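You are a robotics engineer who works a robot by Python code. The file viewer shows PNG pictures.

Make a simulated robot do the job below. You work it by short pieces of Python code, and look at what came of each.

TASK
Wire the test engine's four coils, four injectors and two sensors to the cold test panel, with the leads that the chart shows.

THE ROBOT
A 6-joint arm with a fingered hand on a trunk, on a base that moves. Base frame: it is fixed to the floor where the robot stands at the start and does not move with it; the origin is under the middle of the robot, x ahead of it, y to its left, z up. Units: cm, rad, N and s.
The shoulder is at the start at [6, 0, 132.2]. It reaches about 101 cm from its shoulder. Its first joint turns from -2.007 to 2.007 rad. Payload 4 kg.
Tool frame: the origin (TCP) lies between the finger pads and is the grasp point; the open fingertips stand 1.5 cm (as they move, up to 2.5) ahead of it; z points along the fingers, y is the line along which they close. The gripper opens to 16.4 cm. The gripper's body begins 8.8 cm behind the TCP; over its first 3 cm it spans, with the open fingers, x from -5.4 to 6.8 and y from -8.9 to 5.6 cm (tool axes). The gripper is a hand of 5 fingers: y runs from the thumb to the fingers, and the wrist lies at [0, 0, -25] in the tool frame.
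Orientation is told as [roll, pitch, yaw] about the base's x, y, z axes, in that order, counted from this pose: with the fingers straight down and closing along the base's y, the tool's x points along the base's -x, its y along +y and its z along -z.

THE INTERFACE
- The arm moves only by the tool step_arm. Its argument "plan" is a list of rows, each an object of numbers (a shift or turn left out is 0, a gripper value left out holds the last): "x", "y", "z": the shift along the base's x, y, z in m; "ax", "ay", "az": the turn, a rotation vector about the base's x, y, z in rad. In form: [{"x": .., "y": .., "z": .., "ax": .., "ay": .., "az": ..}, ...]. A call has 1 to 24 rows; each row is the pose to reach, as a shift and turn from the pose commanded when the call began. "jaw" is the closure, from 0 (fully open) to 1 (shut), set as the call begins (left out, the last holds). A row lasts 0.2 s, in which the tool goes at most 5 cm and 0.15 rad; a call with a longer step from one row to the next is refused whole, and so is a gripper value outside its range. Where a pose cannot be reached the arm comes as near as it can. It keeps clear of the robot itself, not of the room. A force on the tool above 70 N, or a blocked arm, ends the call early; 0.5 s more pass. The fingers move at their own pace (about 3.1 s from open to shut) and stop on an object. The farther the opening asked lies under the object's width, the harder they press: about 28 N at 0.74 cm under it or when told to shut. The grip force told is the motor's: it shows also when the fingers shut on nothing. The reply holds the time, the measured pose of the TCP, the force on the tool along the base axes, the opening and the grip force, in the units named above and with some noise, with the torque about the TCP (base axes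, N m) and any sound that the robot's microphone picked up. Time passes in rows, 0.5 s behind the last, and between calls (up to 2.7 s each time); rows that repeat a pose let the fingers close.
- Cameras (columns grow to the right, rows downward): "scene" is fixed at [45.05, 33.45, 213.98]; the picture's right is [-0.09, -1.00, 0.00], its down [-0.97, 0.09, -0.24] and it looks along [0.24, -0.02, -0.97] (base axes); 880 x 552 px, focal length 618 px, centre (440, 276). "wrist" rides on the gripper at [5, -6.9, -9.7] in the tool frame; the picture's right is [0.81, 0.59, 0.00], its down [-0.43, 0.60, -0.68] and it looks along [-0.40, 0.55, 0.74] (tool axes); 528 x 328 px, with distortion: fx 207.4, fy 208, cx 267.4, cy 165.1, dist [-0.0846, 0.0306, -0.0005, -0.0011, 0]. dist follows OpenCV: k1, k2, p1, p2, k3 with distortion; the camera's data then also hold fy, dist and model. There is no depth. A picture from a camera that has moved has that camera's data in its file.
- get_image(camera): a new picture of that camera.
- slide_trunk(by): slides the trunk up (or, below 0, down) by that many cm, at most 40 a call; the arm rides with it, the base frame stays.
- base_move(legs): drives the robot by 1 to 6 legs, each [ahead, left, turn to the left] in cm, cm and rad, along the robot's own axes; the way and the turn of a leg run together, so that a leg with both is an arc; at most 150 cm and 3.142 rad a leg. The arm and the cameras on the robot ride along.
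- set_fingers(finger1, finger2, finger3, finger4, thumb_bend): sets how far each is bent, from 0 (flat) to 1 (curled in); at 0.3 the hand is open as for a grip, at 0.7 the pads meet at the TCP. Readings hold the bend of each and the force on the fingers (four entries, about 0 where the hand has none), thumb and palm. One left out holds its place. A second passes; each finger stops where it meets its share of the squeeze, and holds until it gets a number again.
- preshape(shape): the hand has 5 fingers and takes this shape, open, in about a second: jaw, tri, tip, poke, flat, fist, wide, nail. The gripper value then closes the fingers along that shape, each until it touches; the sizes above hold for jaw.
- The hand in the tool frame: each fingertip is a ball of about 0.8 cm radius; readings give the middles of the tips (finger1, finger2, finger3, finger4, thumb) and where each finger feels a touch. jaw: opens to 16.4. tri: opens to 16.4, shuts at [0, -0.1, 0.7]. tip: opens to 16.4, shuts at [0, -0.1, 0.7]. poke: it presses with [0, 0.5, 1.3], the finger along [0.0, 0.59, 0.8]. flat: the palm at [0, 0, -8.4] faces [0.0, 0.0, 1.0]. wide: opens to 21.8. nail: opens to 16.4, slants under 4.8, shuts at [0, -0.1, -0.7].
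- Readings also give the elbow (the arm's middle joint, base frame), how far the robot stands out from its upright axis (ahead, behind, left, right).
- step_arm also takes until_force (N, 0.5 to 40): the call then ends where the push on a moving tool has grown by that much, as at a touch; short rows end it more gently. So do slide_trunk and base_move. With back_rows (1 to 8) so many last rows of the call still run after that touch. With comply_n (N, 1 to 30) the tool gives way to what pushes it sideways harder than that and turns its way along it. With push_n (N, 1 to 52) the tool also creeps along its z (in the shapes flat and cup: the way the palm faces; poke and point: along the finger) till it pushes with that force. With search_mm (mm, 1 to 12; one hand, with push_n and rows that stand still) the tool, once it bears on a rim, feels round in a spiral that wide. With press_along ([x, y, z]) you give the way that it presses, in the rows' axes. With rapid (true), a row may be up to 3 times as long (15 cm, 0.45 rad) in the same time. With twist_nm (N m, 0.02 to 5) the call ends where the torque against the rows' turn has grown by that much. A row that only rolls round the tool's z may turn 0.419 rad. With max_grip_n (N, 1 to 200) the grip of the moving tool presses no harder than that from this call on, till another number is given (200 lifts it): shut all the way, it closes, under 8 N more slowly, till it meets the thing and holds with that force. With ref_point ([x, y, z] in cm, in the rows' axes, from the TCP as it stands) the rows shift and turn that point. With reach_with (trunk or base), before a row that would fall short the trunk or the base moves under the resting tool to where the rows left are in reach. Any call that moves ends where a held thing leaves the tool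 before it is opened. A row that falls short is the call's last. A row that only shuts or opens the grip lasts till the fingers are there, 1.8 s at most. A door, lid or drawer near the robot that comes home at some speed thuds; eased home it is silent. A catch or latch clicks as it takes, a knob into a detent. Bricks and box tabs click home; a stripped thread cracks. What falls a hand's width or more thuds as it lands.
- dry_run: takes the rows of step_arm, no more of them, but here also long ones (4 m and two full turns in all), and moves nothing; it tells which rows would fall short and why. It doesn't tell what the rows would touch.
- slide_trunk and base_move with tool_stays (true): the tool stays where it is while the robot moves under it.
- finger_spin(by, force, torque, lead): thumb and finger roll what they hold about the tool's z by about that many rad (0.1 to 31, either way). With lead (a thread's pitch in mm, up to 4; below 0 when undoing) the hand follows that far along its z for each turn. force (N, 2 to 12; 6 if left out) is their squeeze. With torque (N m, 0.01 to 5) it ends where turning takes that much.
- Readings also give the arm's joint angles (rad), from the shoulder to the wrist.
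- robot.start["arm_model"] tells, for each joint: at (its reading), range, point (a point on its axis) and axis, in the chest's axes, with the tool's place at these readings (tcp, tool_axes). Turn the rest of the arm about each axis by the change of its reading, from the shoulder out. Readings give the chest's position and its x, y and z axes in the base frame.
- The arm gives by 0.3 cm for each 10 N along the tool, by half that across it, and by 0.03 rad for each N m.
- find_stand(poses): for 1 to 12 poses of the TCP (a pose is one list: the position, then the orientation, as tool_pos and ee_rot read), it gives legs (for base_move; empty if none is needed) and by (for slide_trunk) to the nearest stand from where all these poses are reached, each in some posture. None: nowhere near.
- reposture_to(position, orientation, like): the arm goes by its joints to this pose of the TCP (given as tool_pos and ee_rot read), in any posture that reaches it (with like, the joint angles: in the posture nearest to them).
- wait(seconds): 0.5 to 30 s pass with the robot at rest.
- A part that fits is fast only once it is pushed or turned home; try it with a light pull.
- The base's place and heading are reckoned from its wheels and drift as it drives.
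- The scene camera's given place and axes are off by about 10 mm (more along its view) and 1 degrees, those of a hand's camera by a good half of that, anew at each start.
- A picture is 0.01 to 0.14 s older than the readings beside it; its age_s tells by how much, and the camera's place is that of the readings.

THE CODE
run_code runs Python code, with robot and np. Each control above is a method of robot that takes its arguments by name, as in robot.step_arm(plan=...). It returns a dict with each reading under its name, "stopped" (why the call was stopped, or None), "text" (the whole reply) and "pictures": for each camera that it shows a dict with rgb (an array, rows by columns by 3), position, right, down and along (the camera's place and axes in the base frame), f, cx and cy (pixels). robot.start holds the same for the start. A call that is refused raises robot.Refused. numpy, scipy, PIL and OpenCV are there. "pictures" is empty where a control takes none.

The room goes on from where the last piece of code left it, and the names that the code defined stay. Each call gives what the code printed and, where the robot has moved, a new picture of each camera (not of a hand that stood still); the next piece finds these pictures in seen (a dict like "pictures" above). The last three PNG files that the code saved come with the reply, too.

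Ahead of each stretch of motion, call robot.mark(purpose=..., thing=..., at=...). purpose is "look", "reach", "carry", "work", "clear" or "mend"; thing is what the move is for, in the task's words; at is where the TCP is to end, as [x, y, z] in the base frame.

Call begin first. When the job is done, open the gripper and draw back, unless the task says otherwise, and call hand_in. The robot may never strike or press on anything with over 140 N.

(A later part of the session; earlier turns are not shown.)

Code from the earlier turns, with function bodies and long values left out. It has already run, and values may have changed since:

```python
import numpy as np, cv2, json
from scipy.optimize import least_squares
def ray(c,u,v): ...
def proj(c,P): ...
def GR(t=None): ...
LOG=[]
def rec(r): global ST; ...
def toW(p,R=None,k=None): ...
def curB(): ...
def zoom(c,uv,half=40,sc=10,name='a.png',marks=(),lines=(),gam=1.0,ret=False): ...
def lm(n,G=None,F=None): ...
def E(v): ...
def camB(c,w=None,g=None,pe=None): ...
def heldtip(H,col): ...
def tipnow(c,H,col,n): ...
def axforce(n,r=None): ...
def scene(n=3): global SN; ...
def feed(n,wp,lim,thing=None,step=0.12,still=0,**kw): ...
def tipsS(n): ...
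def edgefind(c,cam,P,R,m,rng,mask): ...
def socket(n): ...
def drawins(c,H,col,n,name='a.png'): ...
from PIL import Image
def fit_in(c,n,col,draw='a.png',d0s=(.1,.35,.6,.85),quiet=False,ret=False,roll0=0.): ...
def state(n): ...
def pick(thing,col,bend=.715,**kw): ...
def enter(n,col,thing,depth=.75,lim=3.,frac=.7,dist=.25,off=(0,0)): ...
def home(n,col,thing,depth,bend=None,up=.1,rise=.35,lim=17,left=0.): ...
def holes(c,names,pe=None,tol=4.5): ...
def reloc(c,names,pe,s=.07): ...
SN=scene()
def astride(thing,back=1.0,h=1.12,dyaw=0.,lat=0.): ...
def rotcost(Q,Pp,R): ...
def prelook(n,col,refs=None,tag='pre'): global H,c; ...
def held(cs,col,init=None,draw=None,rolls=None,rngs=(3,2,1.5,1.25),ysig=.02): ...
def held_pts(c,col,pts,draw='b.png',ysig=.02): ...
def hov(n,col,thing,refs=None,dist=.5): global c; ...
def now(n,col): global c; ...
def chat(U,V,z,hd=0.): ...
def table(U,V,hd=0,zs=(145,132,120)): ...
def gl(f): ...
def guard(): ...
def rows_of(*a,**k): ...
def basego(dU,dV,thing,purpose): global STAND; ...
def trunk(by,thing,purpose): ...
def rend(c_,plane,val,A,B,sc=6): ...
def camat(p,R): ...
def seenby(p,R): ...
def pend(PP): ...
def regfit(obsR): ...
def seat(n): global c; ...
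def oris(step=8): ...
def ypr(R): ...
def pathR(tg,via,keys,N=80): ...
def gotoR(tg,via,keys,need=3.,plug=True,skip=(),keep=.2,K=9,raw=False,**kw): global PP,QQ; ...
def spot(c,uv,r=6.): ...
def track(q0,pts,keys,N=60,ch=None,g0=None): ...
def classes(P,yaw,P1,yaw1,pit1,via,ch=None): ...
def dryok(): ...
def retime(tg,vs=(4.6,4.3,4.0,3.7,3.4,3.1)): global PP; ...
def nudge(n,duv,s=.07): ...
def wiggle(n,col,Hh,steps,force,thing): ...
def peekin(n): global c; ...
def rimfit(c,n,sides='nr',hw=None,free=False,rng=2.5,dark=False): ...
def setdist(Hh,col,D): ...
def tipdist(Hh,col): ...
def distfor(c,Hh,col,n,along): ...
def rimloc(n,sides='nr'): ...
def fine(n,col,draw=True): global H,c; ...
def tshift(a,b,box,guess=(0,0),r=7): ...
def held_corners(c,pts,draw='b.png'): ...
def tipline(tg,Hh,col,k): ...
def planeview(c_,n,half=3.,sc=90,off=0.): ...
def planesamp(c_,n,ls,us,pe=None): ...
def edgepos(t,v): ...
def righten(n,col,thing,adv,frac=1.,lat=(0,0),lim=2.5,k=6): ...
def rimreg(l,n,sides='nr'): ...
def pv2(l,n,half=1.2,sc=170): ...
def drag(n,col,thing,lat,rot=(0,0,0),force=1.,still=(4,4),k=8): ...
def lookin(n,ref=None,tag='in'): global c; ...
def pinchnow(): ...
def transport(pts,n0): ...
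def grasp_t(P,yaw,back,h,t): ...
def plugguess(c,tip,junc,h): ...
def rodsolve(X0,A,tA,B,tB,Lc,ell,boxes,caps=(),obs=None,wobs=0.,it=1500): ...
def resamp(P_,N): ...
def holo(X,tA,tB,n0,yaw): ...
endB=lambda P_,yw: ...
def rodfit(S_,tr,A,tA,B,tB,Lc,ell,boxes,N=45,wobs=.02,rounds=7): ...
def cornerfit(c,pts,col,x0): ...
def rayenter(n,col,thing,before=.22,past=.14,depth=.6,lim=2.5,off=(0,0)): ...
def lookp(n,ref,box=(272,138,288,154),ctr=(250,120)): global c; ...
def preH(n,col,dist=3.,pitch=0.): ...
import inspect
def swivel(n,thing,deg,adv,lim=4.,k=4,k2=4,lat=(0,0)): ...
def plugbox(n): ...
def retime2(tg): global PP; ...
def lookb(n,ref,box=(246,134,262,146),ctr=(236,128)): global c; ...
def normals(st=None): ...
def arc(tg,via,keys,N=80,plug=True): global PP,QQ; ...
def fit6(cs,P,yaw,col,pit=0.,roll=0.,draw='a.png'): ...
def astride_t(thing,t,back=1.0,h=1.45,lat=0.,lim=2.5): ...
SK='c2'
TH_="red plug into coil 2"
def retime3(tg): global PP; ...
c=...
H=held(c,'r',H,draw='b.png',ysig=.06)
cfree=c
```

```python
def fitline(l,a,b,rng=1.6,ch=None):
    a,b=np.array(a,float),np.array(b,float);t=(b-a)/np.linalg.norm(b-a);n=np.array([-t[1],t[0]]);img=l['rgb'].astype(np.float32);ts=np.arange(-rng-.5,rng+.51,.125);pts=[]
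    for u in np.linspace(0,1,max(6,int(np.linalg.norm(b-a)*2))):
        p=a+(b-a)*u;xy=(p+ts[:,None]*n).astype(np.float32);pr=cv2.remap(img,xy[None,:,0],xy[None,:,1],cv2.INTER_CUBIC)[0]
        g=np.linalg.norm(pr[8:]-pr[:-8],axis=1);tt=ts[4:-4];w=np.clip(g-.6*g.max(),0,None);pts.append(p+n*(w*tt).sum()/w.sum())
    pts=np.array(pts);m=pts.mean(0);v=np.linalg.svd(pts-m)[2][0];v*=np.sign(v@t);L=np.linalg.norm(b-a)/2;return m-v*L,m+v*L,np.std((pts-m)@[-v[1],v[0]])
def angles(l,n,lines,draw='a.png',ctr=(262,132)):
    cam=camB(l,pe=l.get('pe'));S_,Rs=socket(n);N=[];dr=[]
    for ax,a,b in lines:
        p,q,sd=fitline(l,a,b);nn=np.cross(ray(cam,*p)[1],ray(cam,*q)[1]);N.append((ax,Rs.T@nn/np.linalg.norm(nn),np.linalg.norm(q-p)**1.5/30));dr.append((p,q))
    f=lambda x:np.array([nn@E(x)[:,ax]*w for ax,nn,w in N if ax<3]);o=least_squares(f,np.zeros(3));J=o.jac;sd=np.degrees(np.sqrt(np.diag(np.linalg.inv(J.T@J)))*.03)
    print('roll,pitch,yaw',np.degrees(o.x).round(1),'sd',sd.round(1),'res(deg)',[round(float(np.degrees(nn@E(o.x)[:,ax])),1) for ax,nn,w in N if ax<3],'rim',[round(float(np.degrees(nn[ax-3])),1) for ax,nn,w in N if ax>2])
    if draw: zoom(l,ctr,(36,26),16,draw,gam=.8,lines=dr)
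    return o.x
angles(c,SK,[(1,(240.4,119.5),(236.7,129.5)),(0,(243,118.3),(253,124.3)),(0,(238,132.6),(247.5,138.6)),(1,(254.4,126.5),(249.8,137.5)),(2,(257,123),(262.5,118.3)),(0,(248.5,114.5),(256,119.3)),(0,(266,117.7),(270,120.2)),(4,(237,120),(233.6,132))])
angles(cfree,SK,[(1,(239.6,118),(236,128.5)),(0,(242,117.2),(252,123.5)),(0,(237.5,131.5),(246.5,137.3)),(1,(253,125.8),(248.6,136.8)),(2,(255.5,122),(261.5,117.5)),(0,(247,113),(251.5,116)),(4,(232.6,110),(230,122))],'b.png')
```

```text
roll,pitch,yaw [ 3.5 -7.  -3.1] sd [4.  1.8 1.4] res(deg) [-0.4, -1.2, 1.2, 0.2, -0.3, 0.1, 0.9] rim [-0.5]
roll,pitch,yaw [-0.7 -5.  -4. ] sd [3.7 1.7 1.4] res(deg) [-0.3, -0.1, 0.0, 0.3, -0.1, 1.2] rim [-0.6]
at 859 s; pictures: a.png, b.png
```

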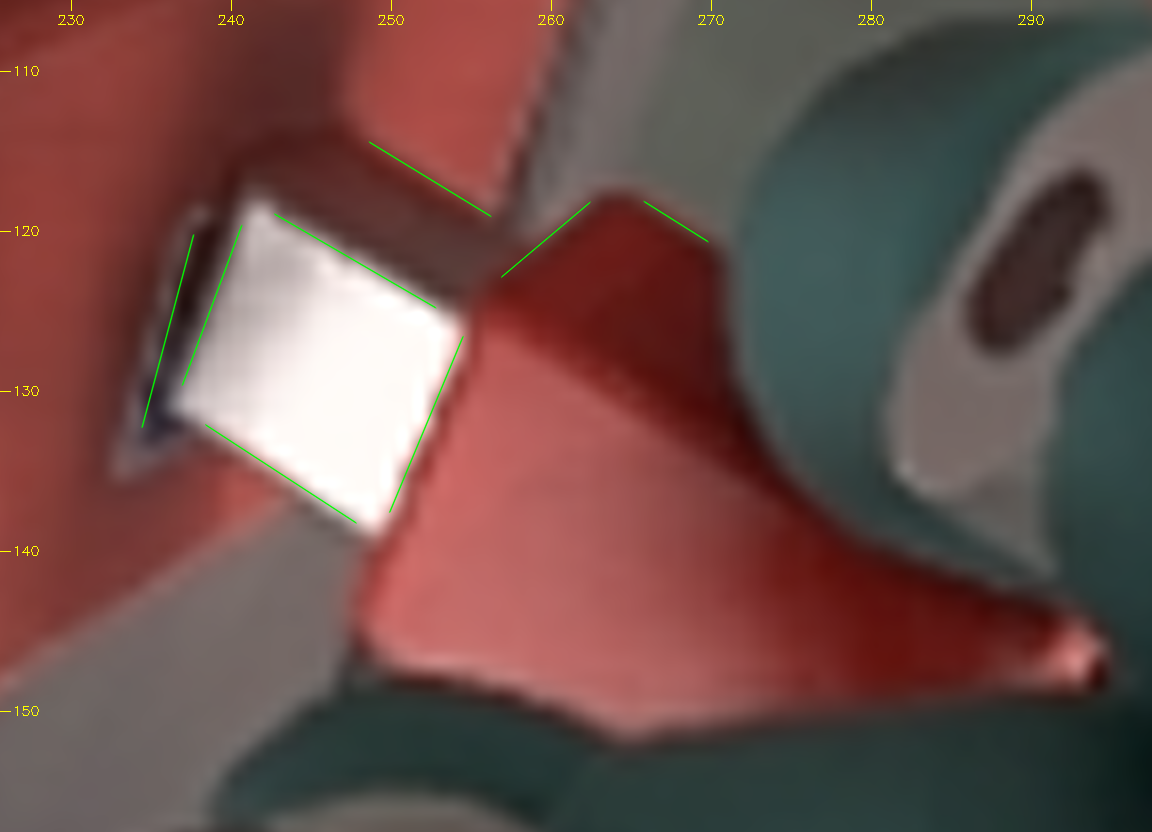

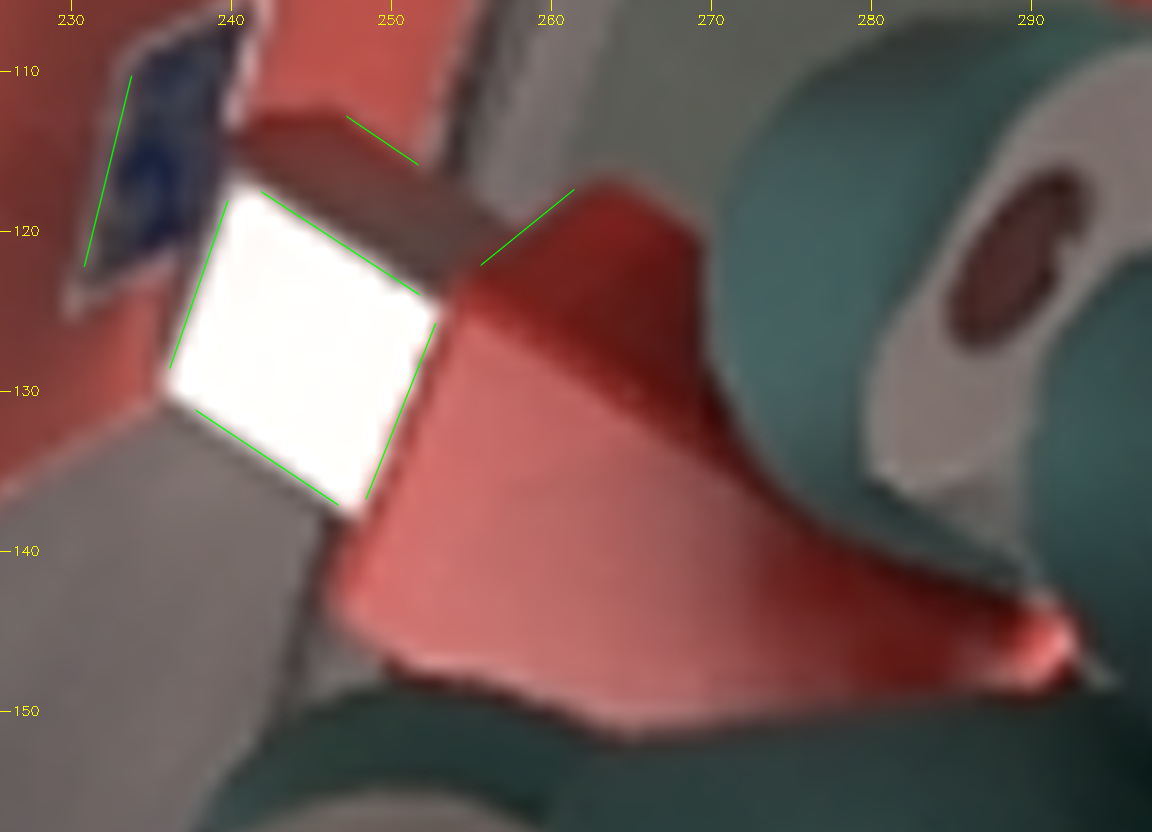

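```python
def drag2(n,col,thing,wps,force=1.,still=(1,3)):
    """wps: (left,up,roll,pitch,yaw,rows), cumulative, about the tip"""
    p0,R0=curB();Rs=socket(n)[1];t=heldtip(H,col)[0];tip=p0+R0@t;dv=toW(Rs[:,0])-toW(np.zeros(3));a=np.zeros(5);X=[a]*still[0]
    for w in wps:
        b=np.array(w[:5],float);X+=[a+(b-a)*(j+1)/w[5] for j in range(w[5])];a=b
    X+=[a]*still[1];P=[]
    for x in X:
        R=E(Rs@np.radians(x[2:]))@R0;P.append((tip+Rs@[0,x[0],x[1]]-R@t,R))
    robot.mark(purpose="work",thing=thing,at=[float(v) for v in toW(P[-1][0]+Rs[:,0]*.3)])
    r=rec(robot.step_arm(plan=rows_of(P,(p0,R0)),push_n=force,press_along=[float(v) for v in dv]))
    print('tip moved',(Rs.T@(curB()[0]+curB()[1]@t-tip)).round(2),'force',axforce(n).round(1),'fingers',r['finger forces'][0:3:2],[l[:100] for l in r['text'].split('\n') if 'stopped' in l or 'heard' in l or 'mean force' in l]);return r
print(tipsS(SK).shape)
r=drag2(SK,'r',TH_,[(0,.05,0,6,1,4),(.16,.36,0,6,1,6)],force=1.,still=(1,3))
lookp(SK,cfree,box=(276,138,292,152),ctr=(244,122));x=fit_in(c,SK,'r',draw='b.png',d0s=(0.,.15,.3))
```

```text
tips f1,f3,f2 (along,left,up) [[-3.1, -1.67, -0.13], [-2.99, 1.28, 0.22], [-2.71, -0.05, 2.9]]
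(3, 3)
tip moved [0.04 0.1  0.51] force [-1.1 -0.3 -0.1] fingers [4.8, 4.8] ['mean force: [-0.03, 0.36, 1.1]']
tip in socket frame (along,left,up) [0.14 0.08 0.17] roll,pitch,yaw [0.1 6.  0.9]
tail shift (array([2. , 0.5]), 0.9)
in c2 depth 0.15 roll,pitch,yaw [ 1.3  3.1 -3.7] off [0.   0.01] pinch on plug [-0.49 -0.35  0.7 ] score 32
at 862 s; pictures: scene, wrist, a.png, b.png
```

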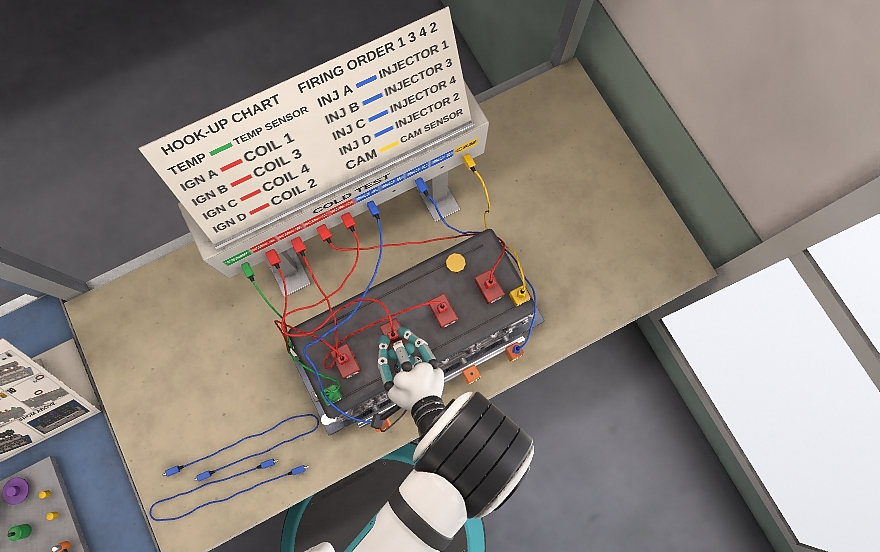

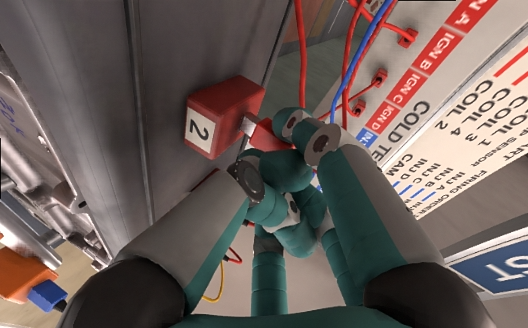

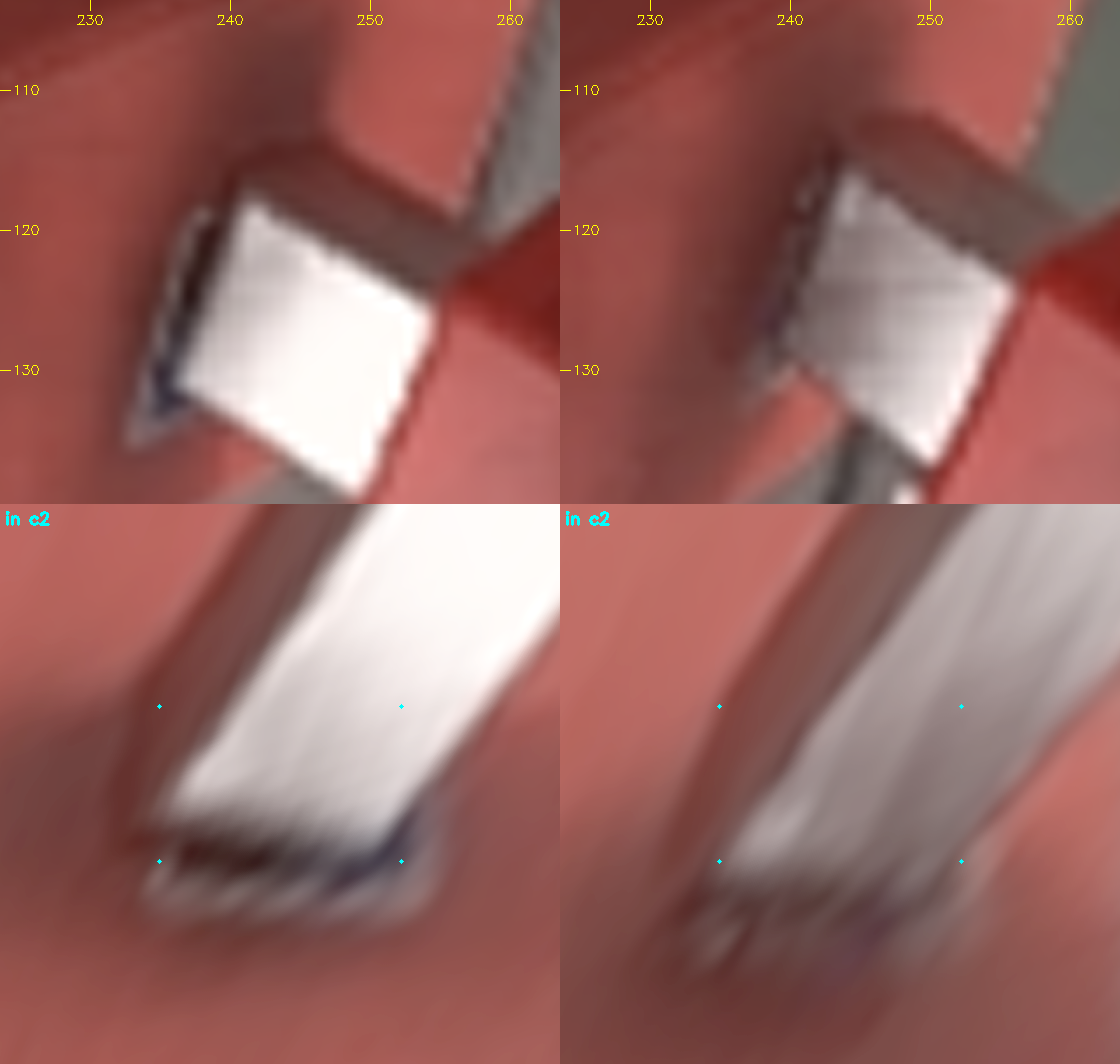

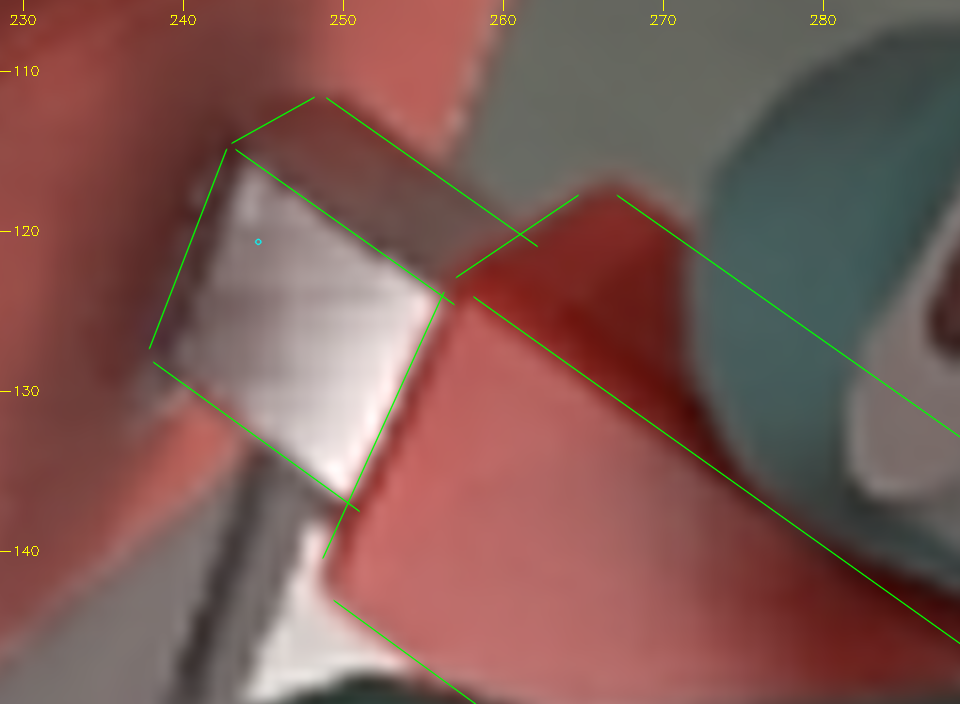

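```python
r=drag2(SK,'r',TH_,[(0,0,-5.5,0,1.5,5),(0,-.05,-5.5,-2.5,2.5,4)],force=1.5,still=(1,4))
lookp(SK,cfree,box=(276,138,292,152),ctr=(246,122));x=fit_in(c,SK,'r',draw='b.png',d0s=(0.,.15,.3,.5));tipsS(SK);state(SK)
```

```text
tip moved [-0.08 -0.05 -0.11] force [-1.   1.4 -0.1] fingers [4.8, 5.1] ['mean force: [-0.07, -0.54, 1.28]']
tip in socket frame (along,left,up) [0.09 0.03 0.09] roll,pitch,yaw [-5.6  3.7  2.9]
tail shift (array([2.5 , 0.67]), 0.87)
in c2 depth -0.06 roll,pitch,yaw [-4.9  4.   4.1] off [-0.02  0.02] pinch on plug [-0.42 -0.11  0.43] score 29
tips f1,f3,f2 (along,left,up) [[-3.03, -1.78, 0.66], [-3.11, 1.19, 0.67], [-2.57, 0.19, 3.45]]
touch [[-2.98, -1.23, 0.64], [-3.02, 0.69, 0.7]] hand centre [-2.95 -0.45  0.72]
at 865 s; pictures: scene, wrist, a.png, b.png
```

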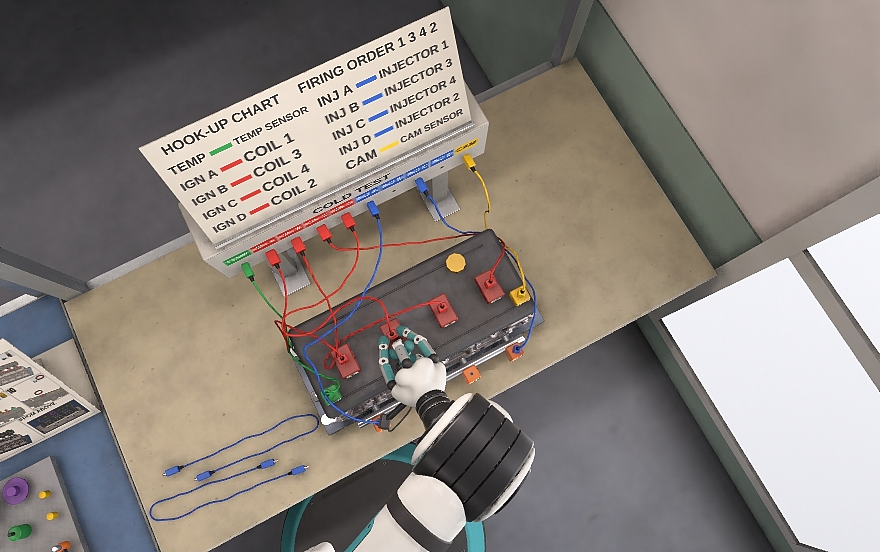

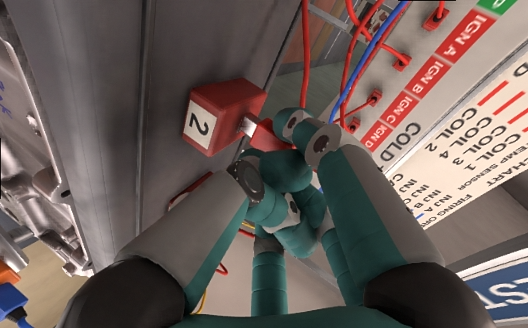

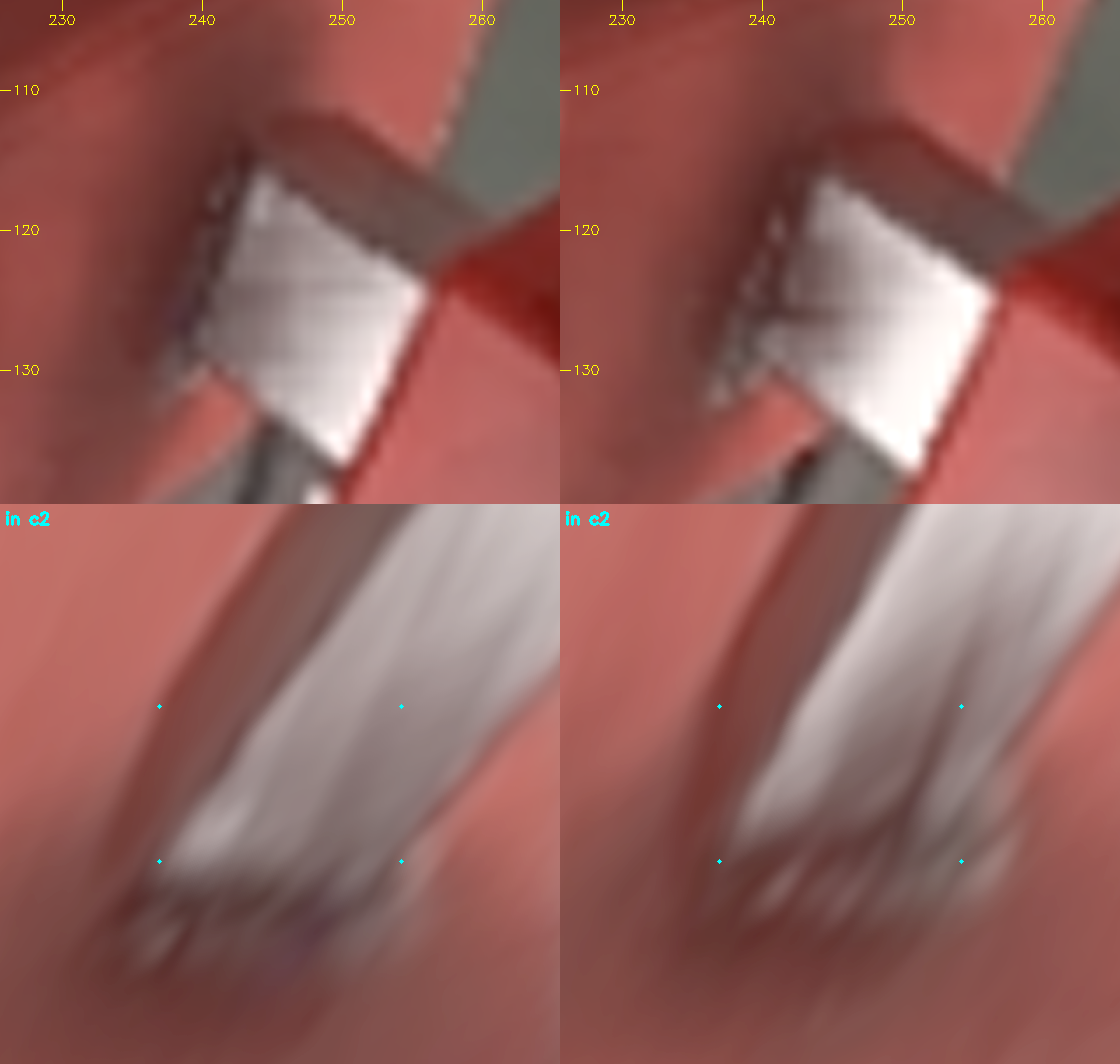

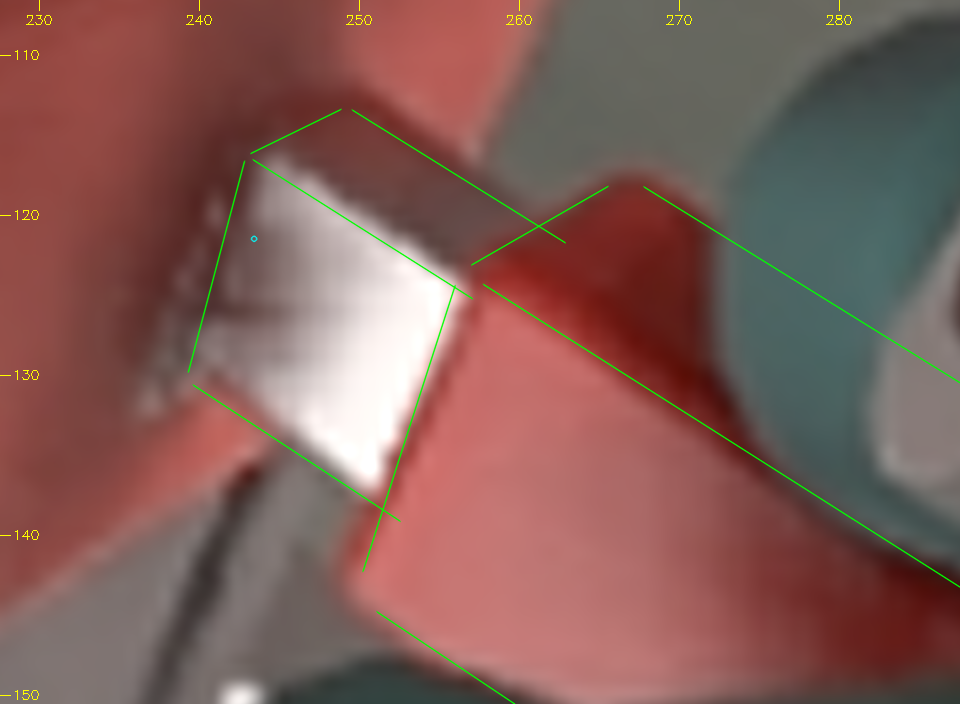

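```python
r=drag2(SK,'r',TH_,[(.14,.26,0,0,0,6)],force=1.2,still=(1,4))
lookp(SK,cfree,box=(276,138,292,152),ctr=(246,122));x=fit_in(c,SK,'r',draw='b.png',d0s=(0.,.15,.3,.5));tipsS(SK);state(SK)
```

```text
tip moved [-0.01  0.14  0.27] force [-0.5 -0.5  0.6] fingers [4.7, 4.6] ['mean force: [0.02, 0.01, 0.92]']
tip in socket frame (along,left,up) [0.1  0.19 0.33] roll,pitch,yaw [-5.6  3.6  2.9]
tail shift (array([2.33, 0.67]), 0.85)
in c2 depth 0.08 roll,pitch,yaw [-2.5  4.1 -2.9] off [0.01 0.02] pinch on plug [-0.5  -0.33  0.63] score 30
tips f1,f3,f2 (along,left,up) [[-3.04, -1.65, 0.94], [-3.08, 1.43, 0.85], [-2.58, 0.32, 3.72]]
touch [[-2.87, -1.14, 0.86], [-2.99, 0.85, 0.85]] hand centre [-2.94 -0.3   0.96]
at 867 s; pictures: scene, wrist, a.png, b.png
```

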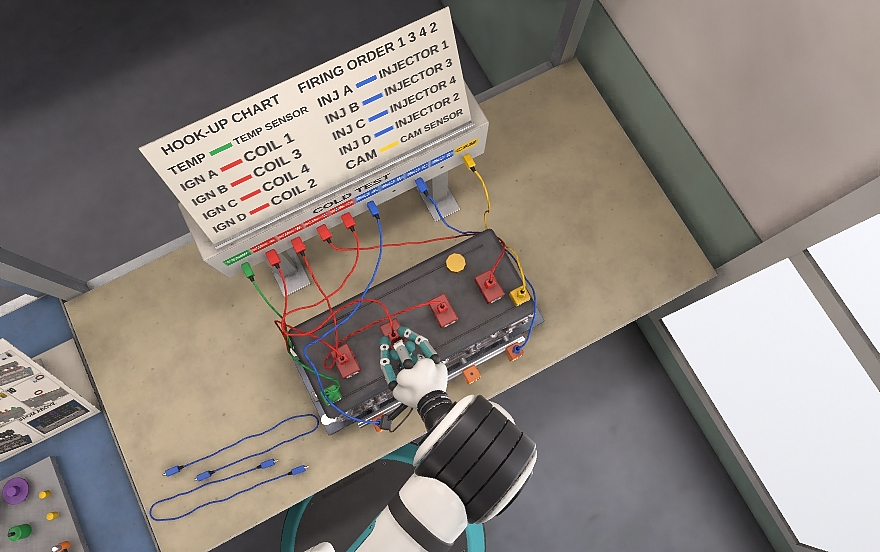

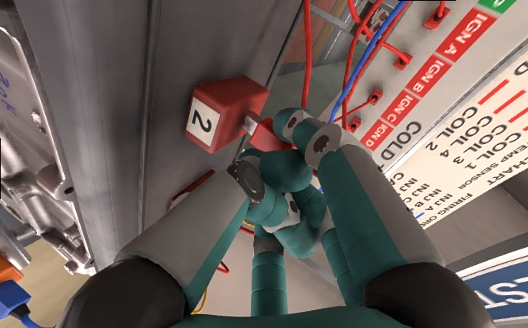

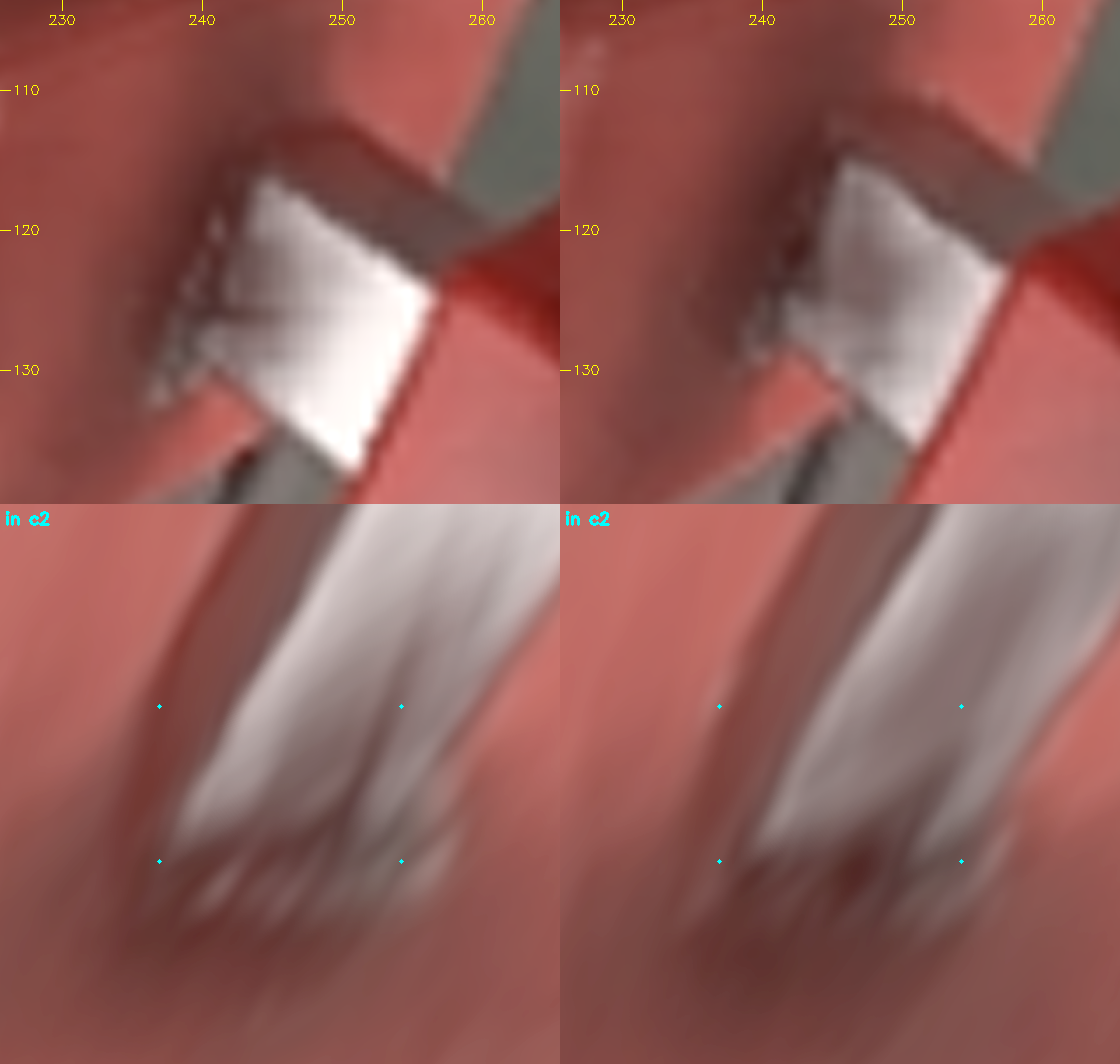

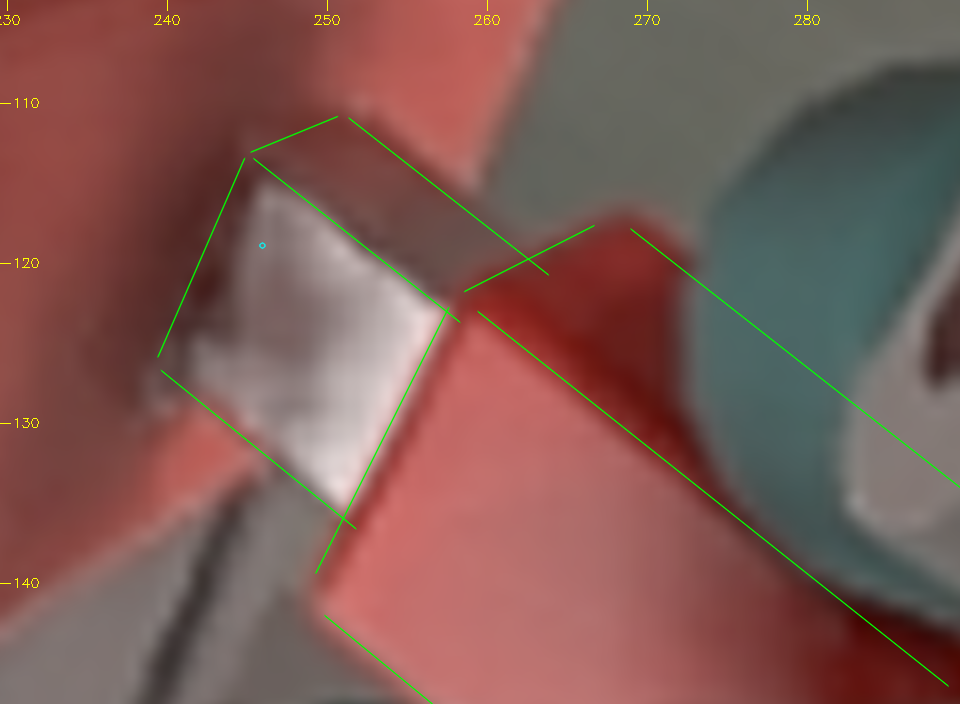

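```python
r=feed(SK,[(.08,-.05,-.25),(.25,-.08,-.38),(.85,-.08,-.42)],4.5,TH_,step=.1)
lookp(SK,cfree,box=(276,138,292,152),ctr=(248,122));x=fit_in(c,SK,'r',draw='b.png',d0s=(0.,.15,.3,.5));tipsS(SK);state(SK)
```

```text
moved [ 0.32 -0.14 -0.44] force [ 0.1 -0.2 -0.2] fingers 4.0 4.0 ['stopped in row 8: the force on the tool changed by as much as was asked; the commanded pos']
tip in socket frame (along,left,up) [ 0.38  0.06 -0.1 ] roll,pitch,yaw [-5.6  3.6  3. ]
tail shift (array([1.83, 0.5 ]), 0.55)
in c2 depth 0.09 roll,pitch,yaw [-1.7 -1.  -0.3] off [-0.02 -0.01] pinch on plug [-0.26 -0.28  0.55] score 25
tips f1,f3,f2 (along,left,up) [[-2.72, -1.79, 0.5], [-2.8, 1.19, 0.45], [-2.26, 0.18, 3.29]]
touch [[-2.72, -1.17, 0.55], [-2.85, 0.71, 0.48]] hand centre [-2.66 -0.42  0.53]
at 869 s; pictures: scene, wrist, a.png, b.png
```

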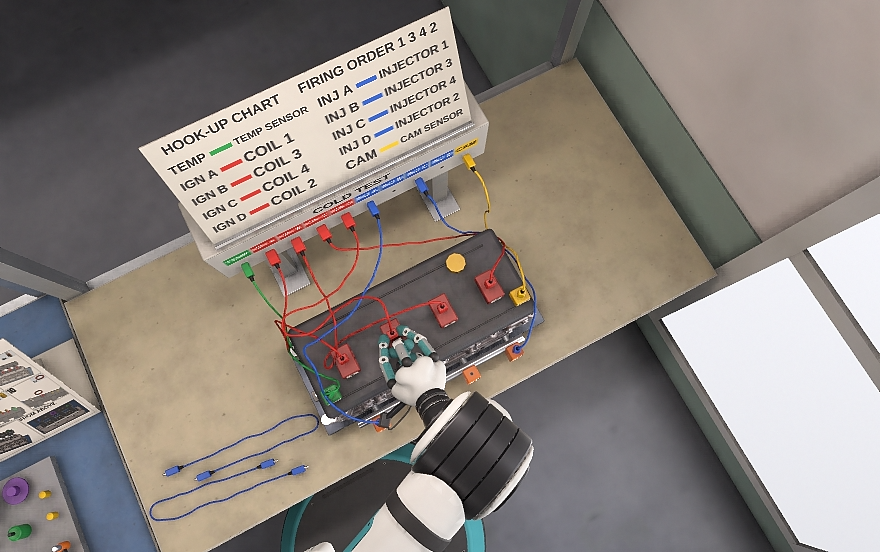

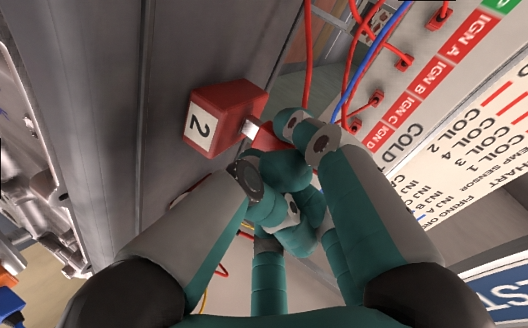

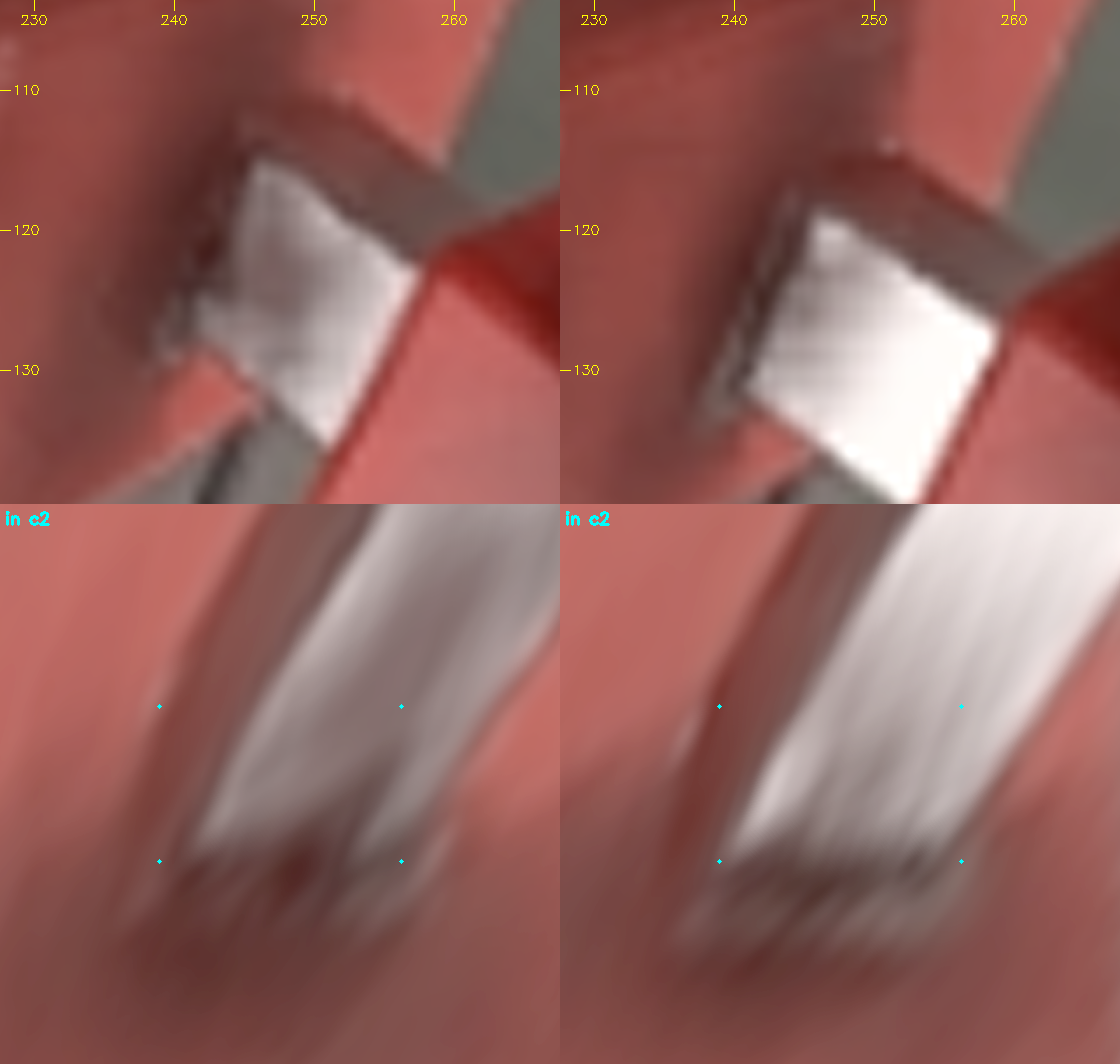

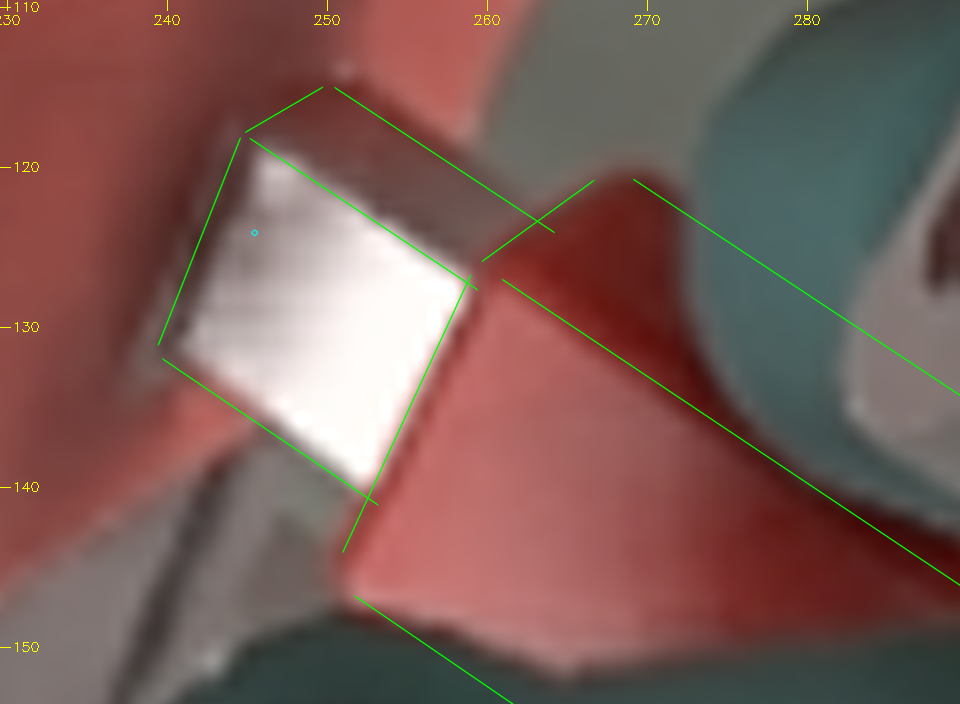

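```python
scene(12);S_,Rs=socket(SK)
def topview(P,half=3.,sc=130,S=None):
    S=SN if S is None else S;t=(np.arange(int(2*half*sc))/sc-half);A,B=np.meshgrid(t,t);X=P+np.stack([-B,-A,0*A],-1)
    uv=proj(S,X.reshape(-1,3)).reshape(len(t),len(t),2).astype(np.float32);return cv2.remap(S['rgb'],uv[...,0],uv[...,1],cv2.INTER_LANCZOS4)
Image.fromarray(np.hstack([topview(lm(n)+[0,0,z],2.6,100) for n,z in(('c2',3.9),('c3',2.8))])).save('a.png')
for l in LOG[-12:]:
    F=np.array(l['st']['fingertips']);v=(F[2]-F[0])@GR();print(l['tag'][:22],'tips line roll %.1f yaw %.1f'%(np.degrees(np.arctan2(v[2],v[1])),np.degrees(np.arctan2(-v[0],v[1]))),l['st']['finger forces'][0:3:2])
```

```text
astride B tips line roll -0.1 yaw -0.1 [0.0, 0.0]
held red plug for coil tips line roll 0.4 yaw 0.1 [6.4, 4.8]
reopened B tips line roll 0.4 yaw 1.8 [0.1, 0.0]
held red plug for coil tips line roll -0.3 yaw 1.0 [4.7, 5.3]
pre c2 tips line roll -0.5 yaw -0.2 [4.5, 4.6]
hover c2 tips line roll -0.5 yaw -0.2 [4.6, 4.5]
in c2 tips line roll 5.5 yaw -1.8 [4.8, 4.8]
in c2 tips line roll 5.5 yaw -1.8 [4.7, 5.0]
in c2 tips line roll 5.5 yaw -2.3 [4.8, 4.8]
in c2 tips line roll 4.8 yaw -1.3 [4.8, 5.1]
in c2 tips line roll 3.2 yaw -2.4 [4.7, 4.6]
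in c2 tips line roll 3.8 yaw -1.6 [4.0, 4.0]
at 869 s; pictures: a.png
```

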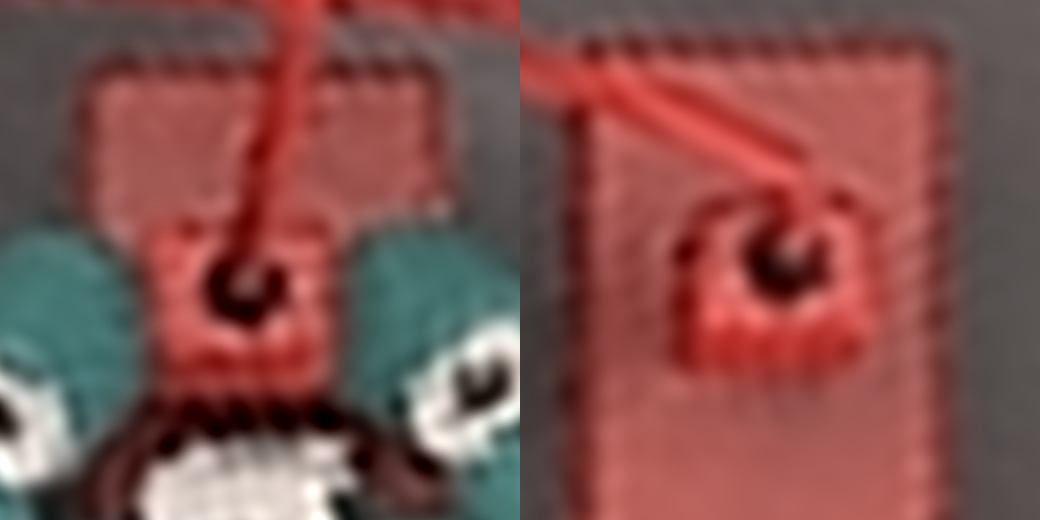

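```python
r=drag2(SK,'r',TH_,[(.02,.12,0,0,0,3),(.02,.12,5,0,0,12)],force=2.5,still=(1,3))
lookp(SK,cfree,box=(276,138,292,152),ctr=(248,122));x=fit_in(c,SK,'r',draw='b.png',d0s=(0.,.15,.3,.5));tipsS(SK);state(SK)
scene(8);Image.fromarray(np.hstack([topview(lm(n)+[0,0,z],2.6,100) for n,z in(('c2',3.9),('c3',2.8))])).save('c.png')
```

```text
tip moved [0.15 0.1  0.07] force [-2.4  0.2  0.5] fingers [4.4, 5.0] ['mean force: [0.01, -0.56, 2.52]']
tip in socket frame (along,left,up) [ 0.51  0.14 -0.01] roll,pitch,yaw [-0.7  3.7  3. ]
tail shift (array([3.  , 0.67]), 0.61)
in c2 depth 0.08 roll,pitch,yaw [ 2.3  1.6 -1.3] off [-0. -0.] pinch on plug [-0.1  -0.28  0.44] score 26
tips f1,f3,f2 (along,left,up) [[-2.64, -1.85, 0.31], [-2.61, 1.23, 0.61], [-2.09, -0.01, 3.36]]
touch [[-2.61, -1.09, 0.44], [-2.56, 0.76, 0.61]] hand centre [-2.53 -0.39  0.59]
at 873 s; pictures: scene, wrist, a.png, b.png, c.png
```

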